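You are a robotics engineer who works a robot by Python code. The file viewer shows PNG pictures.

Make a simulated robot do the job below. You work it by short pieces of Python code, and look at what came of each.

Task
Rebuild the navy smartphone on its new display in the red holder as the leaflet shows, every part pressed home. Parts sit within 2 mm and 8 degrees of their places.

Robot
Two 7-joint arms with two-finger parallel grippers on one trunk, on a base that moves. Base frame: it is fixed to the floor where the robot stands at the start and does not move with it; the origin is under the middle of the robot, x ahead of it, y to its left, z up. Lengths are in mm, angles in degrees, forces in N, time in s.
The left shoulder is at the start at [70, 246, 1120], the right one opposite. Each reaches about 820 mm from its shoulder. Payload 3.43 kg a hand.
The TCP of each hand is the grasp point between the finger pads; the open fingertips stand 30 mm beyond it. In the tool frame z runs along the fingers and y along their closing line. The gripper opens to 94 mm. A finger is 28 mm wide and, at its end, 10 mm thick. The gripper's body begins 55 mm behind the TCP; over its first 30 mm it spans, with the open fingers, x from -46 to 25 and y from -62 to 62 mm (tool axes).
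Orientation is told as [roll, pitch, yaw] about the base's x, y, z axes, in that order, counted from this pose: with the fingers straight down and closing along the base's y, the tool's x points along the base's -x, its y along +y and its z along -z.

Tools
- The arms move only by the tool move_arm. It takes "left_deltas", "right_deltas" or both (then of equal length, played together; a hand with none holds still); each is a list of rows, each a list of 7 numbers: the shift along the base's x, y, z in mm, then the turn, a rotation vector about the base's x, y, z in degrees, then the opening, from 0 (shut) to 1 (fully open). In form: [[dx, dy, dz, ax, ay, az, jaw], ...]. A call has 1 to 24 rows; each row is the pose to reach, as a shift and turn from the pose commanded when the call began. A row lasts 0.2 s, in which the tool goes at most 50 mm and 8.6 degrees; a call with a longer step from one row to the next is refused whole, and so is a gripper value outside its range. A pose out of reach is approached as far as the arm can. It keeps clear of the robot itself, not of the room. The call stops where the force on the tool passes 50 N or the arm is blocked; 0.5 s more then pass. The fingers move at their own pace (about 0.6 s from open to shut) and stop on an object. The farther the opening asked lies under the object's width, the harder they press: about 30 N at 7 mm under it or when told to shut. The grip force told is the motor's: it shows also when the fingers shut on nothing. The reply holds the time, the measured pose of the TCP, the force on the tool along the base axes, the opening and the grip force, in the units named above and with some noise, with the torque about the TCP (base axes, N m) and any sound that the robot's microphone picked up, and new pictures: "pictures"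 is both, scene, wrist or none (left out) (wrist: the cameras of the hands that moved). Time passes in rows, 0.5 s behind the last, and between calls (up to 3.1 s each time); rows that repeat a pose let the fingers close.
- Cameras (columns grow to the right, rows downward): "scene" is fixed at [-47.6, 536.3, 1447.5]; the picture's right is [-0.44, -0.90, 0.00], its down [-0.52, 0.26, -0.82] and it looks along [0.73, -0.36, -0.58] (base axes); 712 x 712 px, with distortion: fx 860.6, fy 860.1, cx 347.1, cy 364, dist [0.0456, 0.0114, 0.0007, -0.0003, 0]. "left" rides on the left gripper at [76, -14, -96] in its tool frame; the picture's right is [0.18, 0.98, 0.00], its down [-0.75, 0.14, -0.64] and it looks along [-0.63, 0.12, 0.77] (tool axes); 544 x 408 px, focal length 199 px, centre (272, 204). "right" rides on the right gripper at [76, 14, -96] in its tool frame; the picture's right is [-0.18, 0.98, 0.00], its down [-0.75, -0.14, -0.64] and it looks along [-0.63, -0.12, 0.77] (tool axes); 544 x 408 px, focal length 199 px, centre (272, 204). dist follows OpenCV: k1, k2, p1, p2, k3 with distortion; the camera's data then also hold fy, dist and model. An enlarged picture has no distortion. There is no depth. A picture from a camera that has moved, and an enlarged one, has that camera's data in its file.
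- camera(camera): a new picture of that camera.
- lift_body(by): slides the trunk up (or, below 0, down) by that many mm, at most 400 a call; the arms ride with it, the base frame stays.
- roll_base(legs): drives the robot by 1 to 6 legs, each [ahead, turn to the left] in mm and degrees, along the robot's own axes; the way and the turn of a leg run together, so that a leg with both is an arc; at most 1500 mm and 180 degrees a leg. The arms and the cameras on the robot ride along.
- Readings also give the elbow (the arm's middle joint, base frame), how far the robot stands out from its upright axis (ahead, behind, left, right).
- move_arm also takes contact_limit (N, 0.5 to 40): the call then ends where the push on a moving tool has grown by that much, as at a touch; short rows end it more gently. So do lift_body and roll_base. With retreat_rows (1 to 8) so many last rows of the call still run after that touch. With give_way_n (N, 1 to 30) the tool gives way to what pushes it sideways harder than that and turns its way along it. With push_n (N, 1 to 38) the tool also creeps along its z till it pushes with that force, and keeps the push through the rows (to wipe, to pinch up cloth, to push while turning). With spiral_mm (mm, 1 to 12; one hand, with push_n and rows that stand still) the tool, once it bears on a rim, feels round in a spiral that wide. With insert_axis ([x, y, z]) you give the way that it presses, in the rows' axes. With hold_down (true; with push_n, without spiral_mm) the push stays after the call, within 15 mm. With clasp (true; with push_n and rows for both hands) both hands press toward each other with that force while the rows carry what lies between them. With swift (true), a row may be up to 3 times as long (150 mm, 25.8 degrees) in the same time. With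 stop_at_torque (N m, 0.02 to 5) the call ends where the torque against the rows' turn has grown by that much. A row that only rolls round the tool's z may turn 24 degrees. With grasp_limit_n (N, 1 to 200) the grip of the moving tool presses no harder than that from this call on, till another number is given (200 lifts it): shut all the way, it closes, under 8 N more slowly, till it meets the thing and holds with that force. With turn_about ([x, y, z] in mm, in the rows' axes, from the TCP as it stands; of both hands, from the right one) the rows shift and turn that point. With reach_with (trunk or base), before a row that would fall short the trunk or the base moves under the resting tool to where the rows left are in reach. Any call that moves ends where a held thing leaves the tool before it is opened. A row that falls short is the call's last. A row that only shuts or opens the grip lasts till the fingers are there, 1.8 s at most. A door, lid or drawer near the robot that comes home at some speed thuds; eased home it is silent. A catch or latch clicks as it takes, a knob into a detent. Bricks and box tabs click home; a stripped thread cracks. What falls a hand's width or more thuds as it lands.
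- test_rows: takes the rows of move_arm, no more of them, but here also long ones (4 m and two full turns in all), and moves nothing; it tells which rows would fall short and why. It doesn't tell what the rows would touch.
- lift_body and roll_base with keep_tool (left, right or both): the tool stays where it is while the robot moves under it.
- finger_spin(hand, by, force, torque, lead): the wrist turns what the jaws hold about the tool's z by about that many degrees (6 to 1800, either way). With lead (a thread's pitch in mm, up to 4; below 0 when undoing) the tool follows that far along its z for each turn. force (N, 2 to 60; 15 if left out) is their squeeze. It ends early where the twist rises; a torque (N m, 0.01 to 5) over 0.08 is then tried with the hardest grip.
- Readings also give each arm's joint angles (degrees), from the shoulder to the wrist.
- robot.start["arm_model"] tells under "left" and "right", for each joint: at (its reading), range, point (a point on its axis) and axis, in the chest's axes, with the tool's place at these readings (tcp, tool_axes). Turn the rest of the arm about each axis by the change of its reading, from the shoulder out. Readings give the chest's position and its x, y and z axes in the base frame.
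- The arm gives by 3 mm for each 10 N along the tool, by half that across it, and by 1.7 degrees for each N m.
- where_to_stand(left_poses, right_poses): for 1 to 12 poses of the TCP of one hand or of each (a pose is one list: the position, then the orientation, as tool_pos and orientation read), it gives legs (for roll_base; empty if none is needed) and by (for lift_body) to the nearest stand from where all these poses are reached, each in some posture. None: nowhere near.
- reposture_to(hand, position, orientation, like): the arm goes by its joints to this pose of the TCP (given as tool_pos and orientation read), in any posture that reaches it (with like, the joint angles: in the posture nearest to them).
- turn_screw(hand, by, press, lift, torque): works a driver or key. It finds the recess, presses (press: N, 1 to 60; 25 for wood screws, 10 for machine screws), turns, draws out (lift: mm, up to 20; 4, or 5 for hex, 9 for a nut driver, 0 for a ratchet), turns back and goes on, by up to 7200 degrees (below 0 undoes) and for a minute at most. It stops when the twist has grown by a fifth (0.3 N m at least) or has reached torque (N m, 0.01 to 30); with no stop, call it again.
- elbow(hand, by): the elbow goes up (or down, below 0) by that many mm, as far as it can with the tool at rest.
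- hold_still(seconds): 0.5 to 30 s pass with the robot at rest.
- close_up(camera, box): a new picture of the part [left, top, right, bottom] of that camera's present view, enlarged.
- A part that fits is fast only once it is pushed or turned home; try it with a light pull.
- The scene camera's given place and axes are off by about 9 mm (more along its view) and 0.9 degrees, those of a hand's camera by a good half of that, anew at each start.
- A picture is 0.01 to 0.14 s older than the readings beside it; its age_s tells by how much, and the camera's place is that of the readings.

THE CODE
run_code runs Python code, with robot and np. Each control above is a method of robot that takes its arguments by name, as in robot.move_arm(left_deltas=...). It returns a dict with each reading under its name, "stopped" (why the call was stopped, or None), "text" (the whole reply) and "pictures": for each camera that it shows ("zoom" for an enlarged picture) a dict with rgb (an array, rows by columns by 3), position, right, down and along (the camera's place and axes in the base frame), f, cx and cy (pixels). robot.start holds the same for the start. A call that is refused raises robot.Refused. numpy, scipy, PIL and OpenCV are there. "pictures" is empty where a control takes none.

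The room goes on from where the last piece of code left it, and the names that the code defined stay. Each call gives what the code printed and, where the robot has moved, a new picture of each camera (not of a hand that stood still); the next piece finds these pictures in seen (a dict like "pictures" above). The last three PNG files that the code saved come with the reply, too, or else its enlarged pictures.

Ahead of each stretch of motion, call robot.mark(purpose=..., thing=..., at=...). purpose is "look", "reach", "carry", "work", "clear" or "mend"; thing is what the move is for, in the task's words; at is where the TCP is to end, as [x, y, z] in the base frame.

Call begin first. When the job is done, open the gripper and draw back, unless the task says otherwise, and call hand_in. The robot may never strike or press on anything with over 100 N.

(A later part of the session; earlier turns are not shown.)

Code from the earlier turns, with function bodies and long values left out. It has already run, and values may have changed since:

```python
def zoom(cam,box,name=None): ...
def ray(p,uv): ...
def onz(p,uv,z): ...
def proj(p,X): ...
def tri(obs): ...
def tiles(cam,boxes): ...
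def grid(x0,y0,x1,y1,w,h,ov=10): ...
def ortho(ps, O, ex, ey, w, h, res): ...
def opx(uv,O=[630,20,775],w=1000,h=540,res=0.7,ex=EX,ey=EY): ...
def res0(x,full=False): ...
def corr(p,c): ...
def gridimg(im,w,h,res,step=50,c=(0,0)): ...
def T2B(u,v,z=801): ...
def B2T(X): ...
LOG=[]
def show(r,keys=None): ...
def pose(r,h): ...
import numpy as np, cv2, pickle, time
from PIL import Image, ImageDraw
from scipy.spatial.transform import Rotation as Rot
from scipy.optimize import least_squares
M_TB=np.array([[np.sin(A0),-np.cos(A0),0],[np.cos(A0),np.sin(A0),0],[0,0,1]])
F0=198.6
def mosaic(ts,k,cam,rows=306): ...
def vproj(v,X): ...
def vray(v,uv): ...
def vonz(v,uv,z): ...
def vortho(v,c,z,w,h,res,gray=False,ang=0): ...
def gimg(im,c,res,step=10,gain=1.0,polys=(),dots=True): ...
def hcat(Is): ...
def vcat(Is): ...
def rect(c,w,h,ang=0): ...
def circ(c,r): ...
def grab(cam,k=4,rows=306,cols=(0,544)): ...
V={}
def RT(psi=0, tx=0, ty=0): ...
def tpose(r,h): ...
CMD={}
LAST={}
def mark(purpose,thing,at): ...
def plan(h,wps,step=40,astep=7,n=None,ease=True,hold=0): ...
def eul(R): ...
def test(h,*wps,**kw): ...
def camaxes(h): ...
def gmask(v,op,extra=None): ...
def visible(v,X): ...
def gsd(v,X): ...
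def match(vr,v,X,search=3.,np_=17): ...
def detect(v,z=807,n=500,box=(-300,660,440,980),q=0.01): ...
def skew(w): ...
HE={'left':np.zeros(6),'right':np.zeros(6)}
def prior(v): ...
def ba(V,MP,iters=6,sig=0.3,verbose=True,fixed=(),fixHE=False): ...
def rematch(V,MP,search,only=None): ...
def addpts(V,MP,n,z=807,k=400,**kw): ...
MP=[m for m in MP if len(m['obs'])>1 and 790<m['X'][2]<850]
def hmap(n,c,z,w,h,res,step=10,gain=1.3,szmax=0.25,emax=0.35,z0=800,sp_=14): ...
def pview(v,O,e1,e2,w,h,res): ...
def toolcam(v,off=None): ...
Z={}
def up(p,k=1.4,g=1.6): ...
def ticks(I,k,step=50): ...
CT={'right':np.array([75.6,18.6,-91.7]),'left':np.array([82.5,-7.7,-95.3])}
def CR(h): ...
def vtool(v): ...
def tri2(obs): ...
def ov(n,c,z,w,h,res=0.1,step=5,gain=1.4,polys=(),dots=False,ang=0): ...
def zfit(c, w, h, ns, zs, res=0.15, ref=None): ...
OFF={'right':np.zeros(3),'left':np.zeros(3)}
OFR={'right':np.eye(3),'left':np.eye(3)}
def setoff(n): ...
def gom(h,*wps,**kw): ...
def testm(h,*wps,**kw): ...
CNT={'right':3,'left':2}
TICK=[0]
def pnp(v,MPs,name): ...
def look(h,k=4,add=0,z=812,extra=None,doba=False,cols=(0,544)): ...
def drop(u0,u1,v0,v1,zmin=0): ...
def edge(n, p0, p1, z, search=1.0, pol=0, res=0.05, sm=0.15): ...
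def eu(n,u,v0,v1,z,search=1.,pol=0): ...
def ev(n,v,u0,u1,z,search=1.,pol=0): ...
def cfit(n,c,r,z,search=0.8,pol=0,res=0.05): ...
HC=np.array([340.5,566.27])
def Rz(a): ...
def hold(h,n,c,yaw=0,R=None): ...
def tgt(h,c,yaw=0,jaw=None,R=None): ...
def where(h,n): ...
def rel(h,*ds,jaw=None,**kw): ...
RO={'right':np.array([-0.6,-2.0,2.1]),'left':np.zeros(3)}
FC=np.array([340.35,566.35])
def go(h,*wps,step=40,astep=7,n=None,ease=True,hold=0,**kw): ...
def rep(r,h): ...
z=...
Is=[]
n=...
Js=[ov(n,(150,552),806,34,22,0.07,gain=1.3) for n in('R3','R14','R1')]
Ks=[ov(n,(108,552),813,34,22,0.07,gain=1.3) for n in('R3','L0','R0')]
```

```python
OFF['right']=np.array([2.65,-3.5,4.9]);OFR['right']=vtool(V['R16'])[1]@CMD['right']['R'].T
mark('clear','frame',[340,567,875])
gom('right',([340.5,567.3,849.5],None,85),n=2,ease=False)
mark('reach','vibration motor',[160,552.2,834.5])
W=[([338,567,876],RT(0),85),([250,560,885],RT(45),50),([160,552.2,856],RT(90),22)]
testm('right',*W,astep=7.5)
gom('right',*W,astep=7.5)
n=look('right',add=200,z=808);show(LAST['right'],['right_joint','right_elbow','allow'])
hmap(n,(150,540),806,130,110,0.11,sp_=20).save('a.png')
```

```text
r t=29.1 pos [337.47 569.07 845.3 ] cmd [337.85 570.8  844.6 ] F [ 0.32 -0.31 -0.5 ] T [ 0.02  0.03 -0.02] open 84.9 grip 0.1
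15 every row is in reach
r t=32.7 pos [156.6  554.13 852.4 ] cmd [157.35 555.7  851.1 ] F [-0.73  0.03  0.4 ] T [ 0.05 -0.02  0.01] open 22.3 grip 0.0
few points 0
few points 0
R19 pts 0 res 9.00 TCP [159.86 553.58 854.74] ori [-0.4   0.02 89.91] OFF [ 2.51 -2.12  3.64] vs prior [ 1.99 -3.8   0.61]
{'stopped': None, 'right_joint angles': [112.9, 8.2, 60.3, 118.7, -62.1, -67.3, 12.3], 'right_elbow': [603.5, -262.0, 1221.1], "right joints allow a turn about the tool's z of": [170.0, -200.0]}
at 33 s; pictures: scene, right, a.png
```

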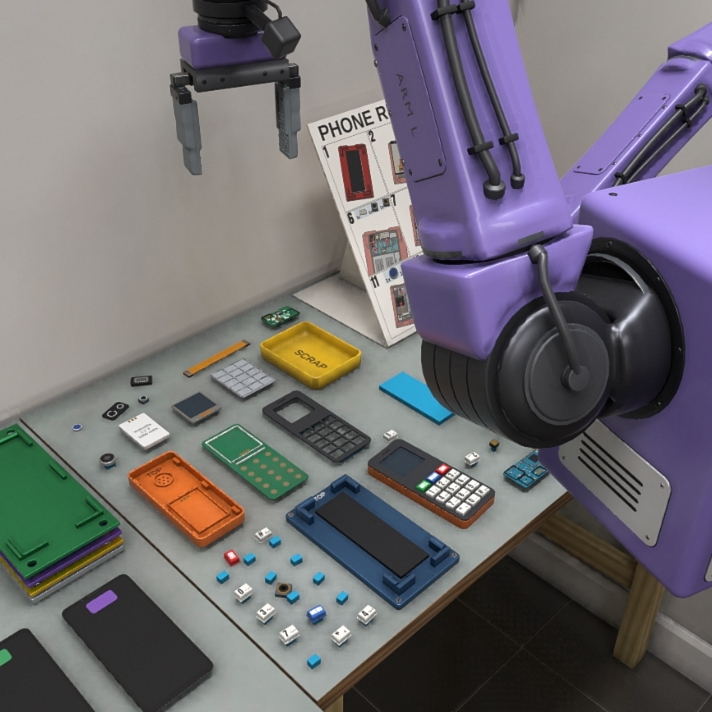

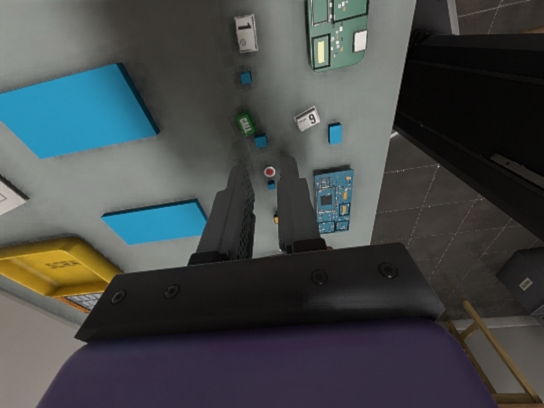

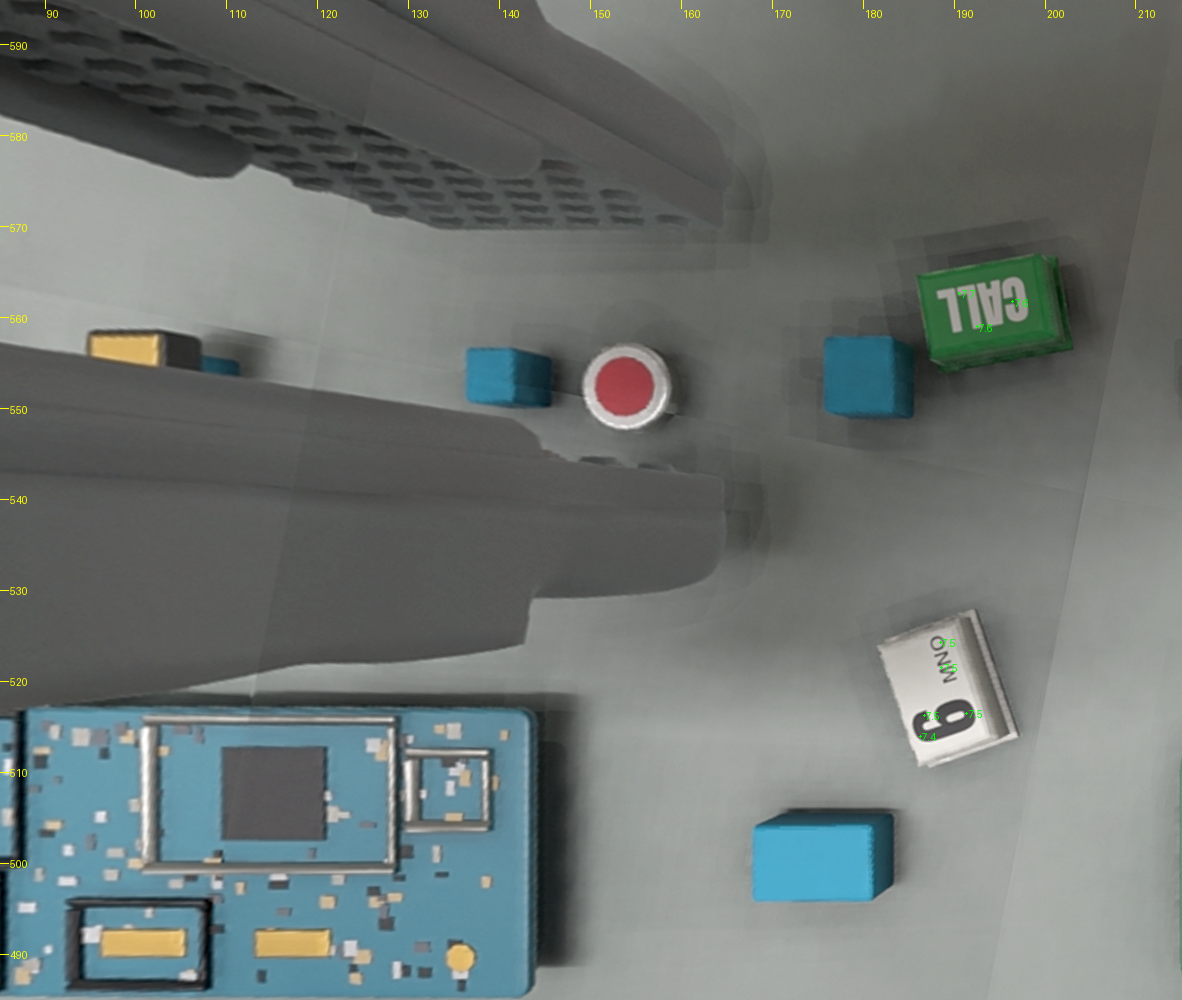

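```python
def prior(v):
    if 'po' in v: return v['po'],v['pR']
    e=HE[v['cam']];return v['o0']+v['R0']@e[:3],v['R0']@Rot.from_rotvec(e[3:]).as_matrix()
def track(n,act,search):
    v=V[n];Xs=np.array([m['X'] for m in act]);vis=visible(v,Xs)
    for j,m in enumerate(act):
        if m['ref']==n: continue
        m['obs'].pop(n,None)
        if not vis[j]: continue
        X=m['X'];d=X-v['o'];dn=np.linalg.norm(d)
        def cost(a):
            e=X-V[a]['o'];en=np.linalg.norm(e);return np.linalg.norm(e/en-d/dn)+0.35*max(0,np.log(en/dn))+(0 if a==m['ref'] else 0.12)
        cand=sorted([a for a in m['obs'] if 'img' in V[a]],key=cost)[:2]
        for a in cand:
            u=match(V[a],v,vonz(V[a],m['obs'][a],X[2])[0],search)
            if u is not None: m['obs'][n]=u;break
def active(t): return [m for m in MP if m.get('t1',1e9)>=t and m.get('sz',9)<0.5 and m.get('e',9)<0.6]
def locate(n,s0=4.0):
    v=V[n];act=active(v['t']);v['o'],v['R']=prior(v)
    track(n,act,s0);pnp(v,act,n);track(n,act,0.8);q=pnp(v,act,n)
    for m in act:
        if n in m['obs'] and m['ref']!=n and np.linalg.norm(vproj(v,m['X'])[0]-m['obs'][n])>1.2: del m['obs'][n]
    return q
def enrich(n,z=812,k=300,views=None,t0=0,box=(-300,660,440,980),q=0.004):
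    new=addpts(V,MP,n,z,k,box=box,q=q)
    for m in new: m['t0']=t0
    if views is None:
        views=sorted([a for a in V if a!=n and V[a]['t']>=t0 and 'img' in V[a]],key=lambda a:np.linalg.norm(V[a]['o']-V[n]['o']))
        keep=[n]
        for a in views:
            if all(np.linalg.norm(V[a]['o']-V[b]['o'])>20 for b in keep): keep.append(a)
        views=keep[1:11]
    rematch(V,new,5,only=views);ba(V,new,5,verbose=False,fixed=list(V),fixHE=True)
    ok=[m for m in new if len(m['obs'])>1 and 795<m['X'][2]<860];bad={id(m) for m in new}-{id(m) for m in ok};MP[:]=[m for m in MP if id(m) not in bad]
    if ok: rematch(V,ok,1.0,only=views);ba(V,ok,4,verbose=False,fixed=list(V),fixHE=True)
    for m in ok:
        if len(m['obs'])<2: m['sz']=9
    print('added',sum(m['sz']<0.5 and m['e']<0.6 for m in ok))
def look(h,k=4,extra=None,cols=(0,544),off=True):
    CNT[h]+=1;n=h[0].upper()+str(CNT[h]);v=grab(h,k,cols=cols);TICK[0]+=1;v['t']=TICK[0]
    gmask(v,LOG[-1][h+'_opening'],extra);V[n]=v
    p,R=tpose(LOG[-1],h);p=p-RO[h]+OFF0[h]
    v['po']=p+R@CT[h];v['pR']=R@CR(h);v['so']=1.5;v['sr']=0.3;v['cmd']=dict(CMD[h])
    q=locate(n)
    p,R=setoff(n) if off else vtool(v)
    print(n,'pts %d res %.2f'%q,'TCP',p,'ori',eul(R),'OFF',p-CMD[h]['p'])
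    return n
OFF0={'right':np.array([2.65,-3.3,4.7]),'left':np.zeros(3)}
MP[:]=[m for m in MP if m['ref']!='R19']
for m in MP: m['obs'].pop('R19',None)
v=V['R19'];v['po'],v['pR']=v['o'].copy(),v['R'].copy();v['so']=1.5;v['sr']=0.3
print(locate('R19'),setoff('R19')[0],eul(vtool(v)[1]))
enrich('R19',809,400)
print(locate('R19'),setoff('R19')[0],eul(vtool(v)[1]))
for n in('R3','R19','R1','L0'):
    print(n,[cfit(n,(154,552.2),3.3,z,0.7) for z in(806,806.5)])
hmap('R19',(165,525),810,190,110,0.13,sp_=20).save('a.png')
```

```text
(129, np.float64(0.12052561644066855)) [160.27 553.23 854.87] [-0.38 -0.17 89.91]
added 123
(249, np.float64(0.07281434571042585)) [160.28 553.23 854.87] [-0.37 -0.16 89.91]
R3 [array([154.  , 552.23,   3.3 ,   0.  ]), array([154.3 , 552.14,   3.29,   0.02])]
R19 [array([154.01, 552.29,   3.28,   0.  ]), array([154.3 , 552.23,   3.27,   0.01])]
R1 [array([154.02, 552.05,   3.27,   0.05]), array([154.32, 551.87,   3.27,   0.03])]
L0 [array([153.54, 552.08,   4.05,   0.12]), array([153.41, 552.11,   3.91,   0.13])]
at 33 s; pictures: a.png
```

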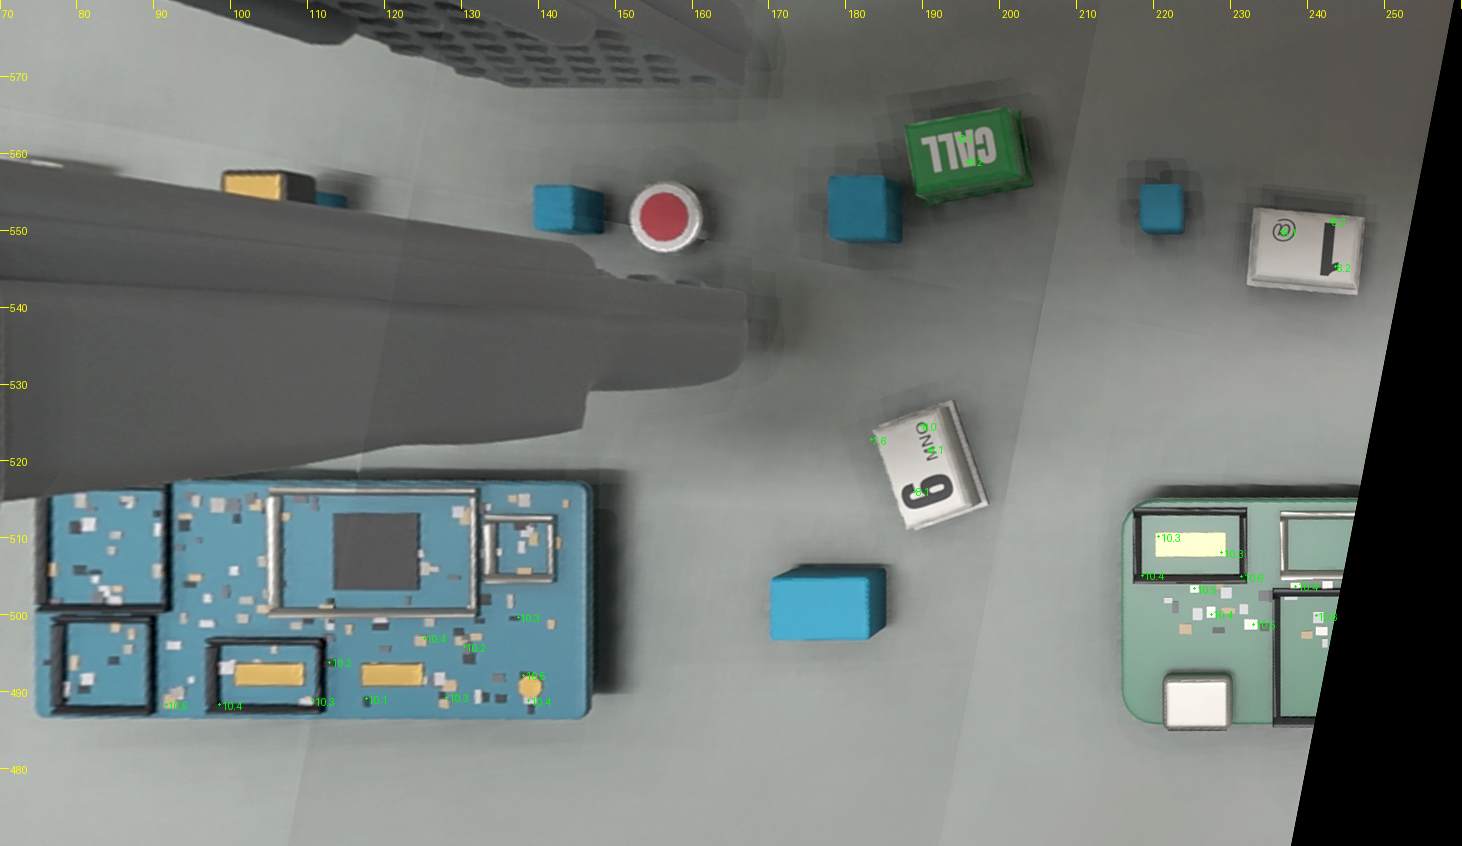

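```python
def chan(n,fn):
    v=dict(V[n] if isinstance(n,str) else n);im=v['img'].astype(np.float32);g=np.clip(fn(im[...,0],im[...,1],im[...,2]),0,255).astype(np.uint8);v['img']=np.dstack([g,g,g]);v.pop('g',None);return v
red=lambda r,g,b:(r-g)*1.5
obs=[]
for n in('R3','R19','R1','L0','R0'):
    c=cfit(chan(n,red),(154,552.2),3.3,806,1.0,-1);print(n,c);obs.append((n,[c[0],c[1],806]))
print(tri2(obs))
Z['r22']=zoom('right',[220,140,310,207.5])
up(Z['r22'],2.5,2).save('a.png')
```

```text
R3 [153.96 552.22   3.27   0.  ]
R19 [153.99 552.29   3.21   0.01]
R1 [153.99 552.03   3.29   0.03]
L0 [152.54 552.28   3.26   0.05]
R0 [153.87 551.56   3.27   0.07]
(array([153.3 , 552.44, 804.85]), array([0.03, 0.02, 0.01, 0.03, 0.05]))
at 33 s; pictures: a.png
```

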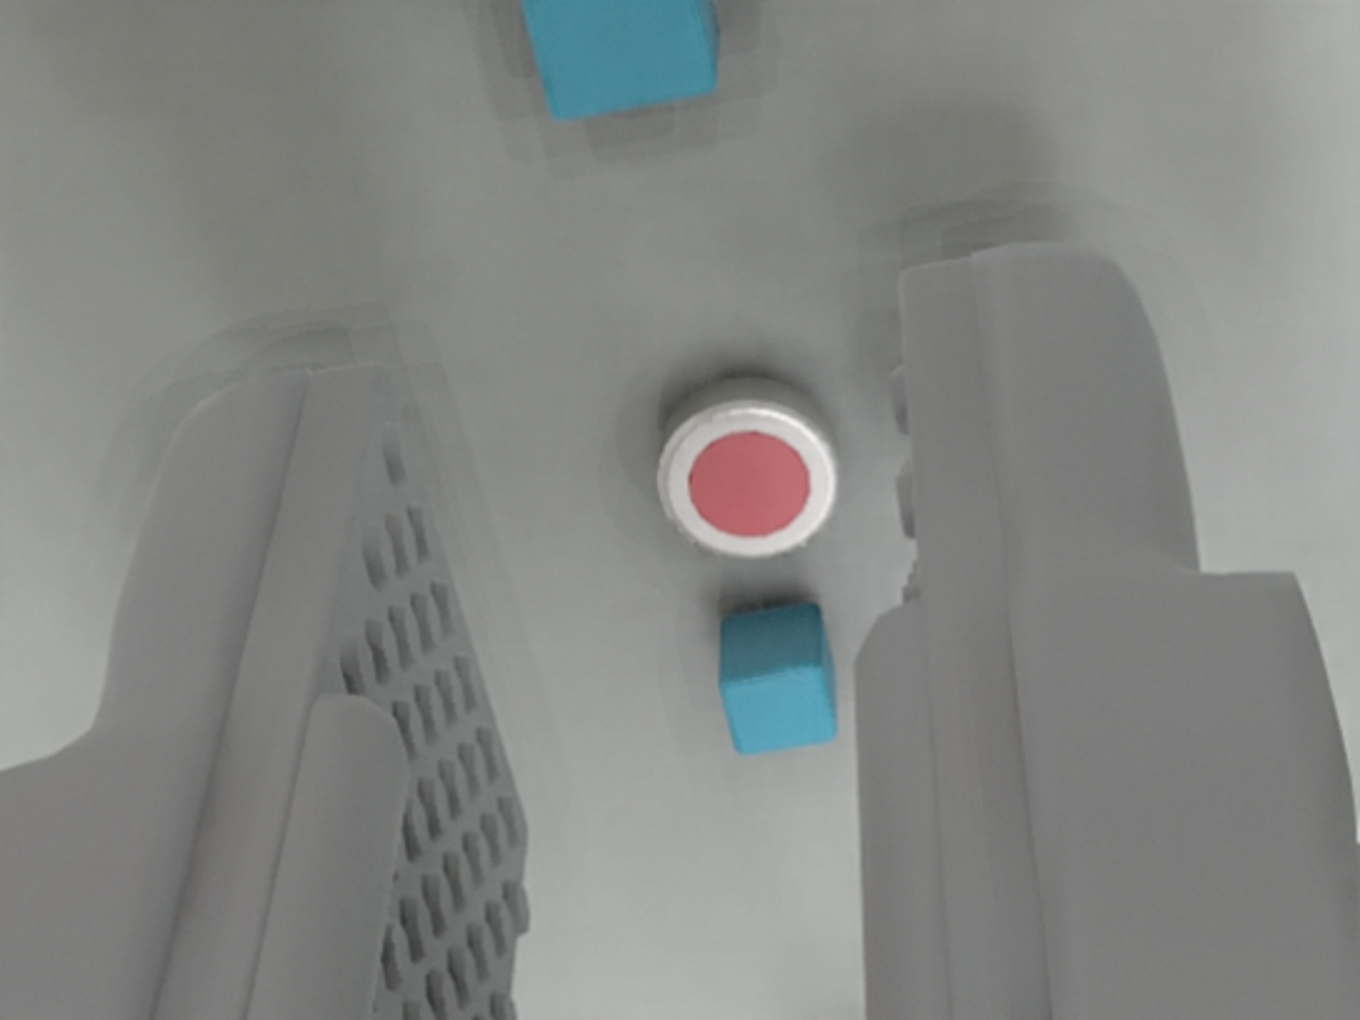

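```python
for z in(802,803):
    print(z,[(n,round(ev(n,460,130,190,z,2.0,1),2)) for n in('R19','L0','R0')],[(n,round(ev(n,460,480,540,z,2.0,1),2)) for n in('R1','R2','R3','R0')])
print({n:V[n]['o'] for n in('R19','L0','R0','R1','R2','R3')})
pk=[('r-',(468/1.5,67/1.5),1,-1,94.15),('r-',(600/1.5,333/1.5),-1,-1,94.15),('r+',(261/1.5,95/1.5),1,1,94.15),
('r22',(392/2.5,363/2.5),1,-1,22.3),('r22',(529/2.5,828/2.5),-1,-1,22.3),('r22',(898/2.5,269/2.5),1,1,22.3)]
A=CR('right')
def f(x):
    out=[]
    for k,uv,sx,sy,o in pk:
        p=Z[k];c=(np.array([sx*x[3],sy*(o/2+x[4]),30])-x[:3])@A
        out+=list(c[:2]/c[2]*p['f']+[p['cx'],p['cy']]-np.array(uv))
    return out
s=least_squares(f,[76,18,-92,14,0]);print(s.x,np.array(s.fun))
hcat([ov(n,(178,501),802.5,30,22,0.07,gain=1.3) for n in('R19','L0','R0')]).save('a.png')
```

```text
802 [('R19', np.float32(459.12)), ('L0', np.float32(458.8)), ('R0', np.float32(458.3))] [('R1', np.float32(459.02)), ('R2', np.float32(459.27)), ('R3', np.float32(459.3)), ('R0', np.float32(458.68))]
803 [('R19', np.float32(459.64)), ('L0', np.float32(458.9)), ('R0', np.float32(457.98))] [('R1', np.float32(458.94)), ('R2', np.float32(459.48)), ('R3', np.float32(459.53)), ('R0', np.float32(458.16))]
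{'R19': array([235.25, 534.25, 947.  ]), 'L0': array([-106.31,  501.27, 1219.59]), 'R0': array([ 311.93,  280.08, 1144.91]), 'R1': array([ 361.41,  432.21, 1145.72]), 'R2': array([ 392.61,  529.82, 1144.59]), 'R3': array([ 288.91,  510.95, 1030.26])}
[ 75.61  18.35 -92.18  13.59   0.58] [ 0.06  0.27  0.41 -0.75  0.42  0.01 -1.68 -0.9   1.2   0.14 -0.25  1.12]
at 33 s; pictures: a.png
```

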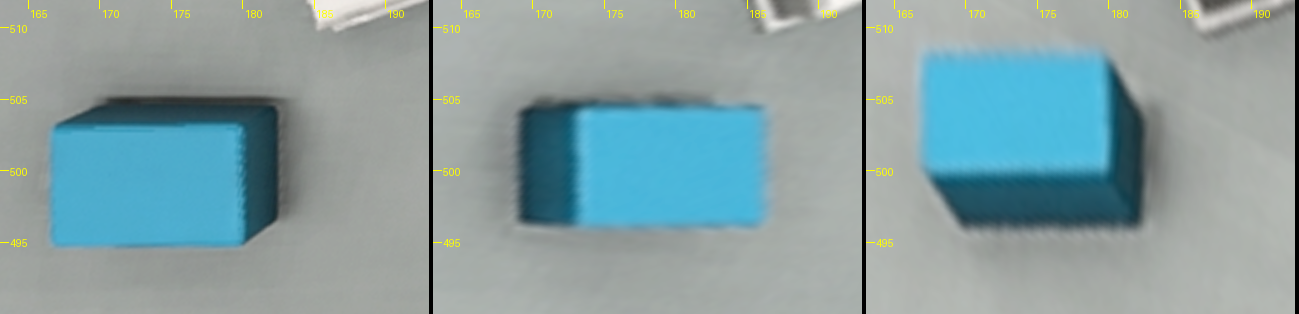

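```python
CT['right']=np.array([75.6,18.35,-92.2]);ZT=802.2;setoff('R19')
gom('right',([159.3,552.44,838],RT(90),17),step=12)
n=look('right')
r=gom('right',([159.3,552.44,830.2],RT(90),17),n=8,ease=False,contact_limit=2)
n=look('right',off=False)
ov(n,(155,552),804.85,60,50,0.07,polys=[(circ((153.3,552.44),4.9),(0,255,0))]).save('a.png')
```

```text
r t=33.8 pos [156.43 555.23 835.7 ] cmd [156.37 555.16 834.73] F [0.34 0.73 0.2 ] T [ 0.01  0.03 -0.02] open 17.2 grip 0.1
R20 pts 233 res 0.14 TCP [159.41 553.14 838.11] ori [ 0.02  0.2  89.83] OFF [ 3.05 -2.02  3.37]
r t=36.0 pos [155.87 554.16 830.4 ] cmd [156.28 554.6  828.44] F [-0.54 -0.04  0.1 ] T [ 0.02  0.03 -0.01] open 17.1 grip 0.0
    ["stopped in row 8 (right hand): the force on the tool changed by as much as was asked; the commanded pose now lies on the row's line, as far along as the tool got"]
R21 pts 221 res 0.15 TCP [158.86 552.65 832.35] ori [-0.01  0.17 89.84] OFF [ 2.58 -1.95  3.91]
at 36 s; pictures: scene, right, a.png
```

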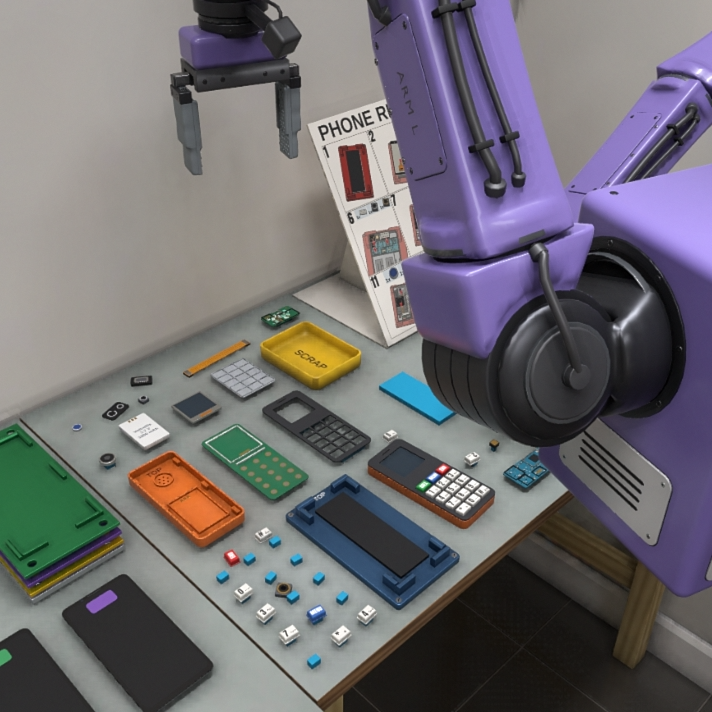

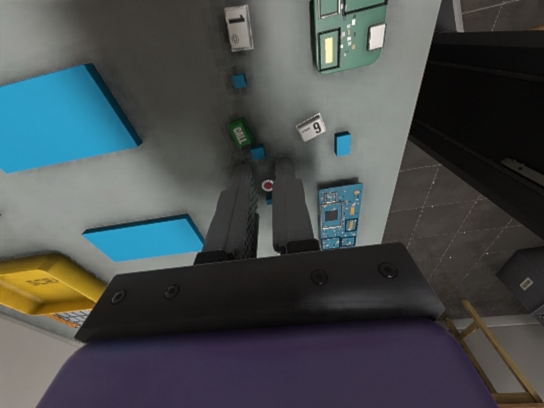

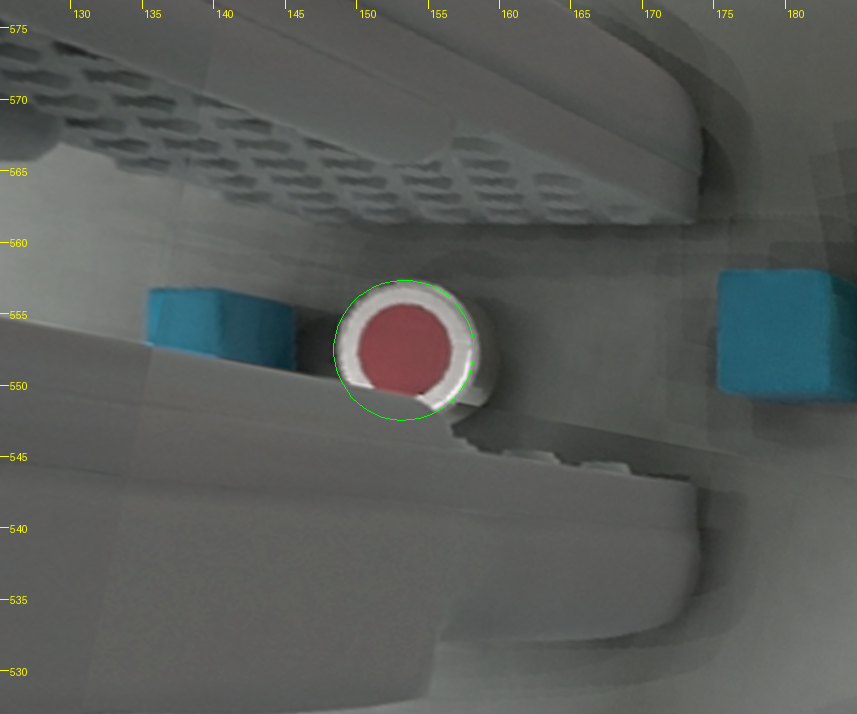

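```python
setoff('R21')
gom('right',([159.1,552.44,833.2],RT(90),17),n=1)
gom('right',(None,None,0),n=1,hold=1,grasp_limit_n=12)
drop(147,160,546,559)
n=look('right',off=False)
ov(n,(155,552),804.85,60,50,0.07,polys=[(circ((153.3,552.44),4.9),(0,255,0))]).save('a.png')
```

```text
r t=36.4 pos [155.98 552.23 830.5 ] cmd [156.52 554.39 829.29] F [-1.01 -0.2   0.6 ] T [-0.01 -0.04 -0.03] open 17.3 grip 0.0
r t=37.3 pos [156.11 552.61 830.3 ] cmd [156.52 554.39 829.29] F [ 0.41  0.6  -0.3 ] T [ 0.03 -0.02 -0.02] open 8.6 grip 12.8
R22 pts 226 res 0.17 TCP [159.83 552.26 832.97] ori [ 0.31 -0.19 89.88] OFF [ 3.31 -2.13  3.68]
at 37 s; pictures: scene, right, a.png
```

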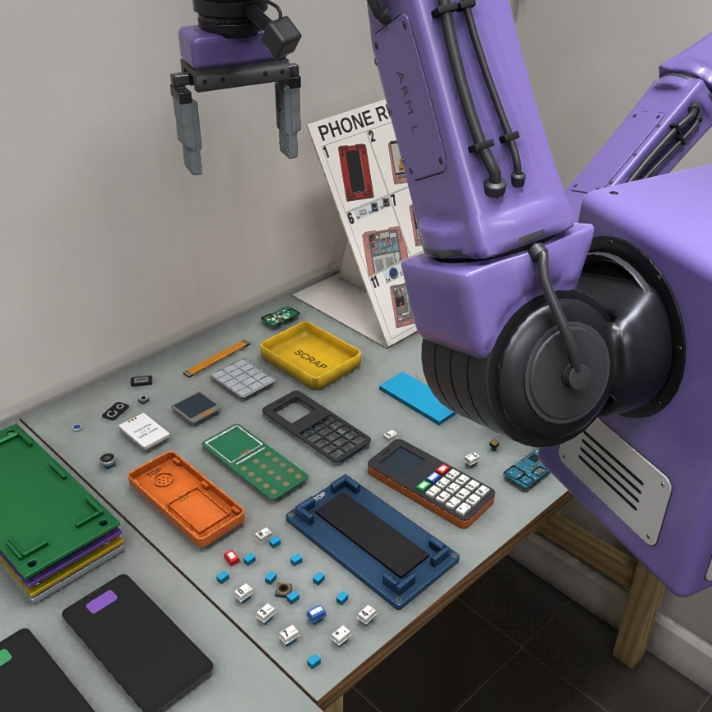

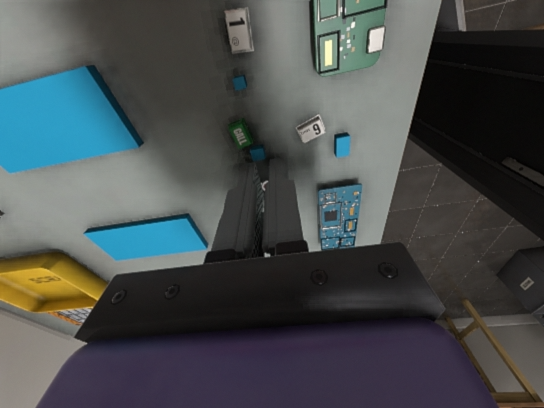

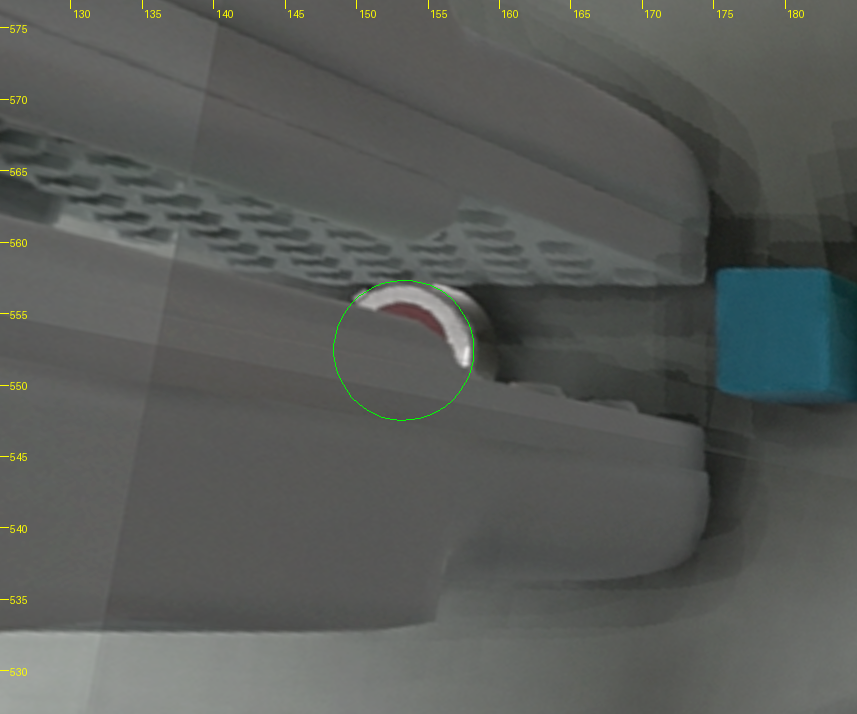

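```python
def mkobj(views,c,yaw,w,h,zr,pts=None):
    # object model from map points inside a rectangle; c = object's origin (3d) while those views were taken
    c=np.array(c,float);R=Rz(yaw);L=[]
    for m in (pts or MP):
        q=R.T@(m['X']-c)
        if abs(q[0])<w/2 and abs(q[1])<h/2 and zr[0]<q[2]<zr[1] and m.get('sz',9)<0.4 and m.get('e',9)<0.6:
            ob={a:m['obs'][a] for a in views if a in m['obs']}
            if ob: L.append((q,ob))
    print('model points',len(L));return dict(c=c,yaw=yaw,pts=L)
def moved(v,c0,R0,c1,R1):
    w=dict(v);D=R1@R0.T
    if 'g' not in v: v['g']=cv2.cvtColor(v['img'],cv2.COLOR_RGB2GRAY);w['g']=v['g']
    w['o']=c1+D@(v['o']-c0);w['R']=D@v['R'];return w
def regobj(O,n,c,yaw=0,dof='xyw',search=2.0,usemask=True,verbose=True):
    v=V[n];x=np.r_[c,0,0,yaw].astype(float);idx=[dict(x=0,y=1,z=2,a=3,b=4,w=5)[k] for k in dof]
    RR=lambda x:Rot.from_euler('xyz',x[3:],degrees=True).as_matrix()
    for s in(search,0.7):
        R1=RR(x);mv={};Q=[];U=[]
        for q,ob in O['pts']:
            X=x[:3]+R1@q
            if usemask and not visible(v,X)[0]: continue
            for a in ob:
                if a not in mv: mv[a]=moved(V[a],O['c'],Rz(O['yaw']),x[:3],R1)
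            d=(X-v['o'])/np.linalg.norm(X-v['o'])
            for a in sorted(ob,key=lambda a:np.linalg.norm((X-mv[a]['o'])/np.linalg.norm(X-mv[a]['o'])-d)+0.002*np.linalg.norm(X-mv[a]['o']))[:2]:
                u=match(mv[a],v,vonz(mv[a],ob[a],X[2])[0],s)
                if u is not None: Q.append(q);U.append(u);break
        if len(Q)<3: print('regobj: few',len(Q));return x[:3],x[5]
        Q=np.array(Q);U=np.array(U)
        def f(y):
            z=x.copy();z[idx]=y;return (vproj(v,z[:3]+Q@RR(z).T)-U).ravel()
        r=least_squares(f,x[idx],loss='cauchy',f_scale=0.5);x[idx]=r.x
    if verbose: print('reg',n,len(Q),'res %.2f'%np.median(np.linalg.norm(r.fun.reshape(-1,2),axis=1)),x[:3],x[3:])
    return x[:3],x[5]
z=810.3;n='R11'
a=np.array([eu(n,79.1,603,608,z,1,1),eu(n,79.1,720,735,z,1,1),eu(n,152.4,603,620,z,1,-1),eu(n,152.4,720,735,z,1,-1)]);print(a)
new=addpts(V,[],'R11',810.3,300,box=(80,152,595,752),q=0.002);rematch(V,new,2,only=['R3','R4','R2','L0','L1','R0','R1']);ba(V,new,5,verbose=False,fixed=list(V),fixHE=True)
FR=mkobj(['R11','R4','R3'],[115.75,672.95,810.3],0.05,72,158,(-0.3,2.2),MP+[m for m in new if len(m['obs'])>1])
regobj(FR,'R12',[115.95,673.25,810.3],dof='xyzw')
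for n in('R17','R18'): regobj(FR,n,[340.3,566.7,819.4],dof='xyzabw')
SEAT={'vib':np.array([89.83,615.1])-[115.75,672.95]}
hold('right','R22',[153.2,552.25,804.85],0)
def seat(k,z): return np.r_[PH[0][:2]+(Rz(PH[1])@np.r_[SEAT[k],0])[:2],z]
PH=(np.array([340.25,566.7,819.35]),0.05)
mark('carry','vibration motor',tgt('right',seat('vib',823))[0])
gom('right',tgt('right',[153.5,552,822]),tgt('right',[280,518,845]),tgt('right',seat('vib',836)),step=30)
n=look('right');print(where('right',n),seat('vib',0));PH=regobj(FR,n,PH[0],PH[1],dof='xyzw')
ov(n,(335,520),819.35,100,90,0.1,polys=[(circ(seat('vib',0),5.3),(0,255,0))]).save('a.png')
```

```text
[ 79.16  79.07 152.36 152.35]
model points 231
reg R12 179 res 0.28 [115.91 673.04 810.49] [0.   0.   0.15]
reg R17 178 res 0.17 [340.28 566.44 820.27] [ 0.02 -0.44  0.06]
reg R18 178 res 0.18 [340.17 566.51 819.62] [ 0.02 -0.21  0.1 ]
in hand [-6.48  0.12 28.16]
r t=39.5 pos [318.64 508.52 861.8 ] cmd [318.43 510.79 860.22] F [-0.38  0.44 -0.3 ] T [0.01 0.01 0.01] open 8.6 grip 12.6
R23 pts 30 res 0.16 TCP [321.49 507.26 864.43] ori [ 0.56 -0.25 89.85] OFF [ 3.06 -3.53  4.21]
(array([314.74, 507.29, 836.34]), array([ 0.06,  0.25, -0.04])) [314.38 508.83   0.  ]
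reg R23 179 res 0.16 [340.06 566.51 819.82] [0.   0.   0.06]
at 39 s; pictures: scene, right, a.png
```

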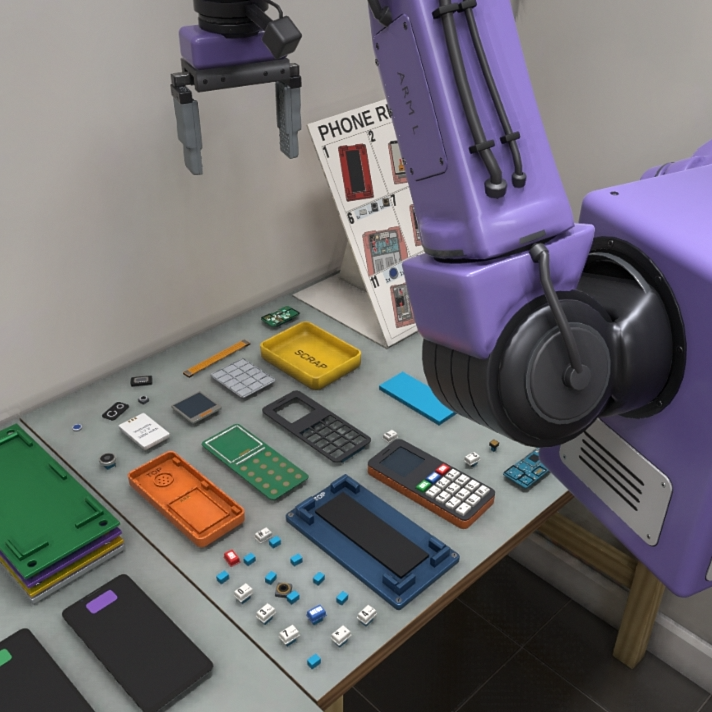

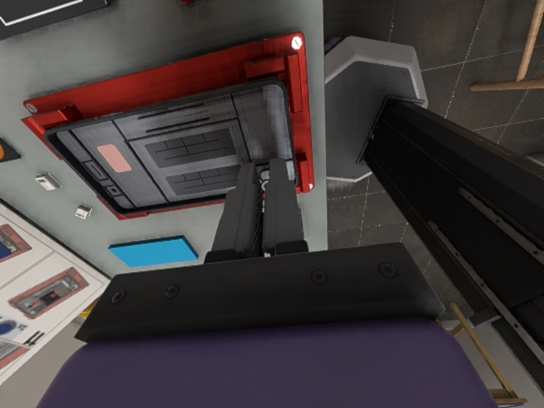

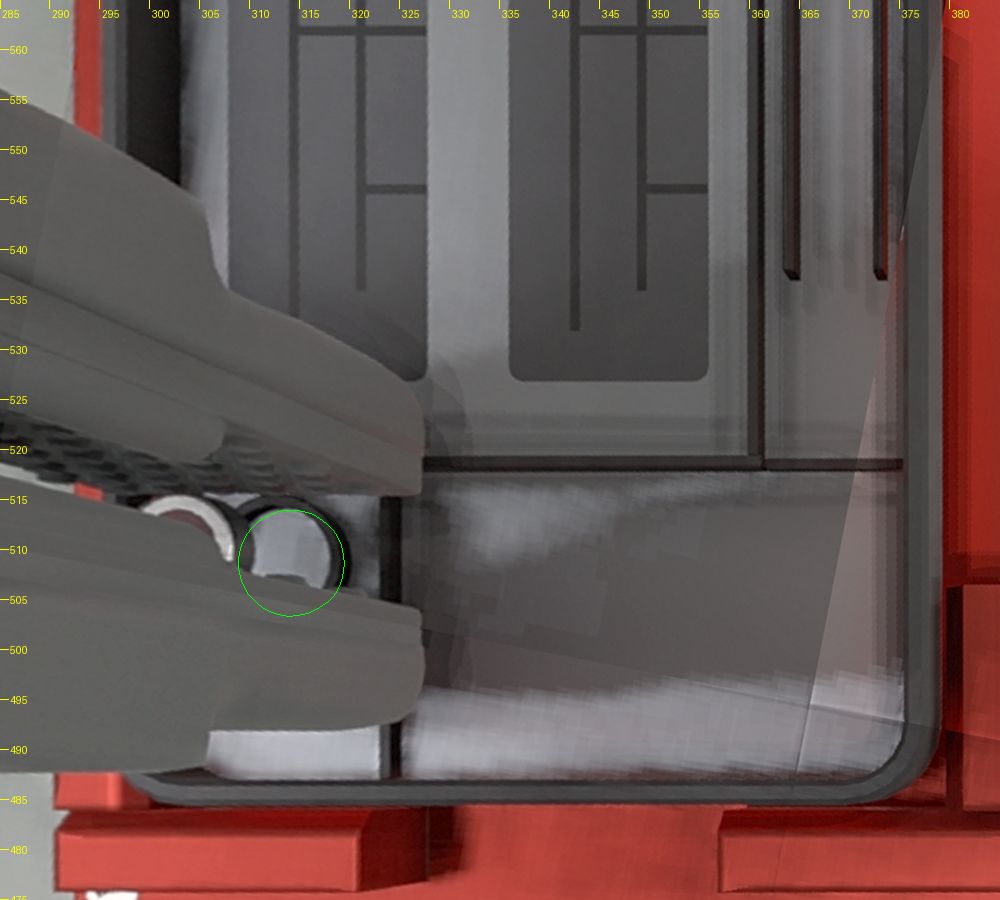

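```python
def crop(n,box,k=4,g=1.6):
    im=V[n]['img'];s=V[n]['f']/F0;b=[int(x*s) for x in box];im=im[b[1]:b[3],b[0]:b[2]]
    return Image.fromarray((255*(im/255.)**(1/g)).astype(np.uint8)).resize((int(im.shape[1]*k),int(im.shape[0]*k)),Image.BICUBIC)
zf=PH[0][2]
gom('right',tgt('right',seat('vib',zf+1.8+2.7+1.2)),step=6)
n=look('right');PH=regobj(FR,n,PH[0],PH[1],dof='xyzw');print(where('right',n),seat('vib',0))
hcat([crop(a,(248,165,282,200)) for a in('R22',n)]).save('a.png')
```

```text
r t=40.5 pos [318.14 511.21 851.7 ] cmd [317.75 512.17 849.43] F [ 0.16 -0.79 -0.6 ] T [ 0.01 -0.01  0.02] open 8.6 grip 12.7
R24 pts 26 res 0.17 TCP [321.03 509.98 853.86] ori [ 0.46 -0.25 89.9 ] OFF [ 3.27 -2.19  4.43]
reg R24 178 res 0.16 [340.2  566.56 819.68] [0.   0.   0.11]
(array([314.32, 509.99, 825.76]), array([0.06, 0.16, 0.02])) [314.39 508.66   0.  ]
at 40 s; pictures: scene, right, a.png
```

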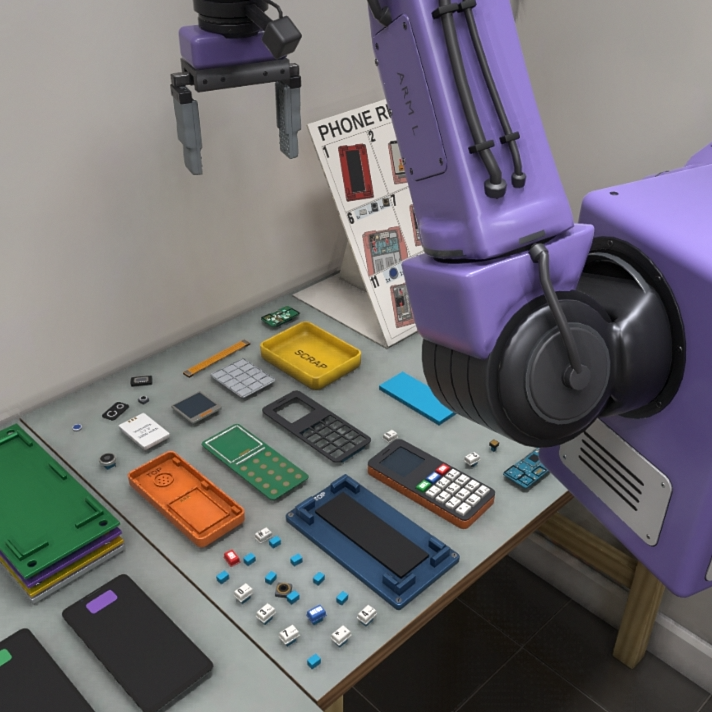

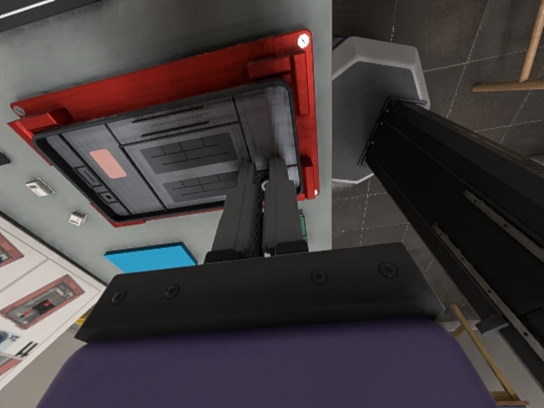

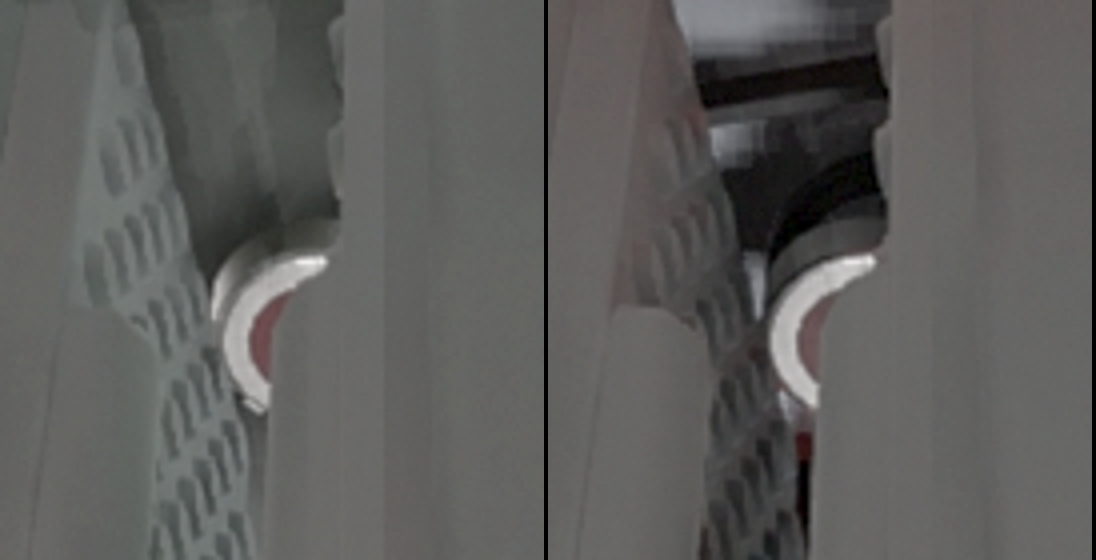

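```python
def trim(h,n,c,yaw=None,g=1.0,**kw):
    # shift by the measured error of the held part
    p,e=where(h,n);d=np.array(c,float)-p;d[:2]*=g;R=None
    if yaw is not None and abs(yaw-e[2])>0.25:
        Q=Rz(yaw-e[2]);R=Q@CMD[h]['R'];t=vtool(V[n])[0];d=d+(p-t)-Q@(p-t)
    kw.setdefault('n',2);return go(h,(CMD[h]['p']+d,R),**kw)
zf=PH[0][2]
trim('right',n,seat('vib',zf+1.8+2.7+0.6))
n=look('right');PH=regobj(FR,n,PH[0],PH[1],dof='xyzw');print(where('right',n),seat('vib',0))
crop(n,(248,165,282,200)).save('a.png')
```

```text
r t=41.0 pos [319.03 510.71 849.6 ] cmd [317.82 510.83 848.45] F [0.92 0.23 1.4 ] T [ 0.02 -0.05  0.01] open 8.6 grip 13.3
R25 pts 27 res 0.18 TCP [321.19 508.81 853.52] ori [ 0.49 -0.17 90.  ] OFF [ 3.37 -2.02  5.07]
reg R25 181 res 0.18 [340.29 566.77 819.9 ] [0.   0.   0.15]
(array([314.48, 508.77, 825.42]), array([-0.02,  0.18,  0.12])) [314.52 508.85   0.  ]
at 41 s; pictures: scene, a.png
```

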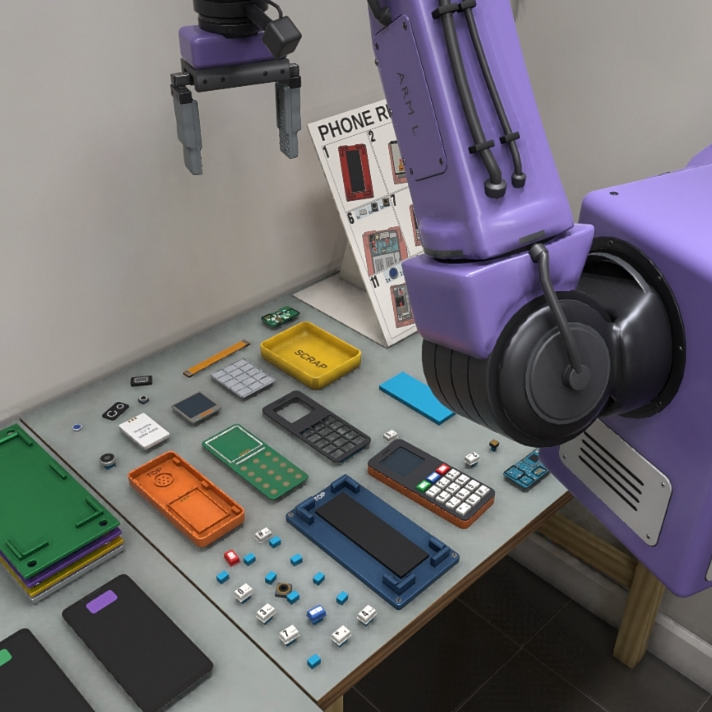

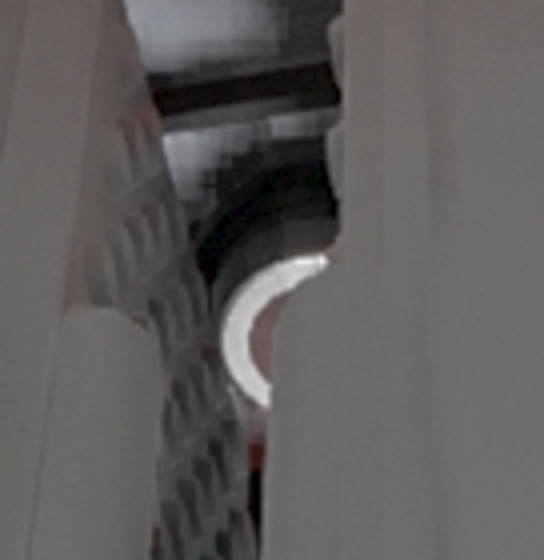

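```python
rel('right',[0,0,-5],n=6,ease=False,contact_limit=4)
n=look('right',off=False);PH=regobj(FR,n,PH[0],PH[1],dof='xyzw');print(where('right',n),seat('vib',0))
crop(n,(248,165,282,200)).save('a.png')
```

```text
r t=42.2 pos [319.03 510.71 849.5 ] cmd [317.82 510.83 847.4 ] F [-0.73  0.34  0.1 ] T [0.04 0.02 0.  ] open 8.6 grip 12.9
    ["stopped in row 3 (right hand): the force on the tool changed by as much as was asked; the commanded pose now lies on the row's line, as far along as the tool got"]
R26 pts 27 res 0.20 TCP [321.36 508.84 853.24] ori [ 0.48 -0.21 90.05] OFF [ 3.53 -1.99  5.84]
reg R26 180 res 0.19 [340.43 566.82 819.75] [0.   0.   0.21]
(array([314.65, 508.82, 825.14]), array([0.02, 0.17, 0.17])) [314.72 508.87   0.  ]
at 42 s; pictures: scene, a.png
```

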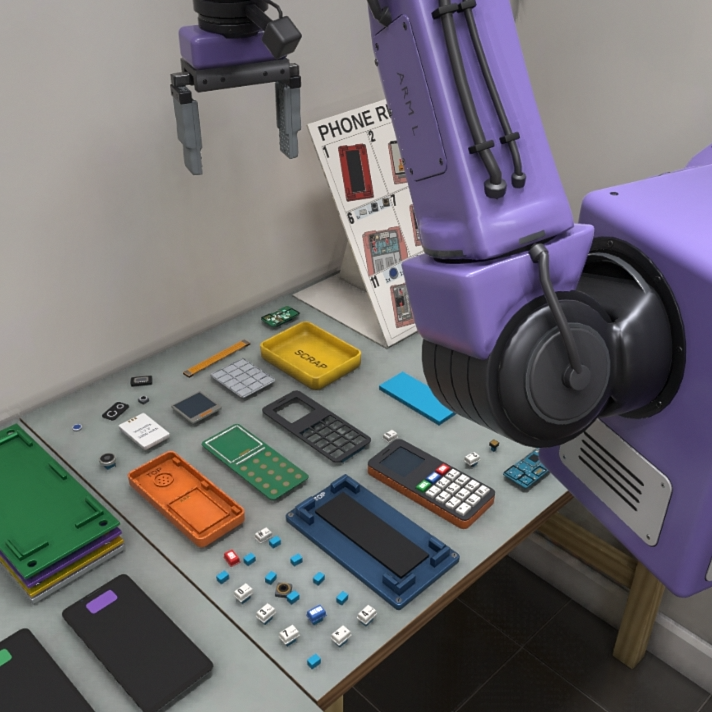

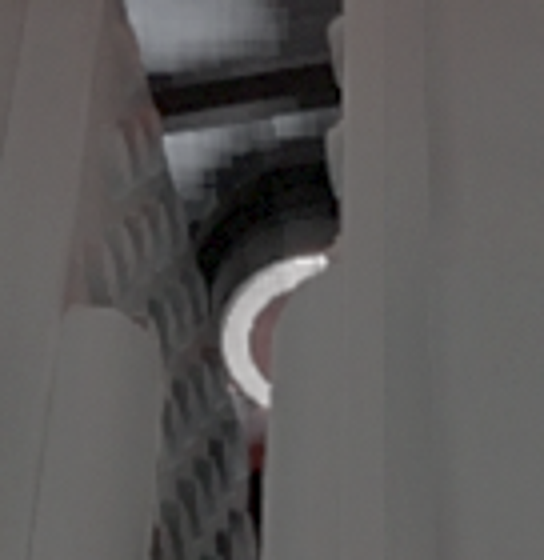

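```python
Is=[ov(n,(137,627),810.3,24,20,0.05,step=2,gain=1.8) for n in('R3','R4','R11')]
Js=[ov(n,(137,707),810.3,24,20,0.05,step=2,gain=1.8) for n in('R3','R4','R11')]
vcat([hcat(Is),hcat(Js)]).save('a.png')
p=zoom('right',[220,140,310,207.5]);up(p,2.5,2).save('b.png')
```

```text
at 42 s; pictures: a.png, b.png
```

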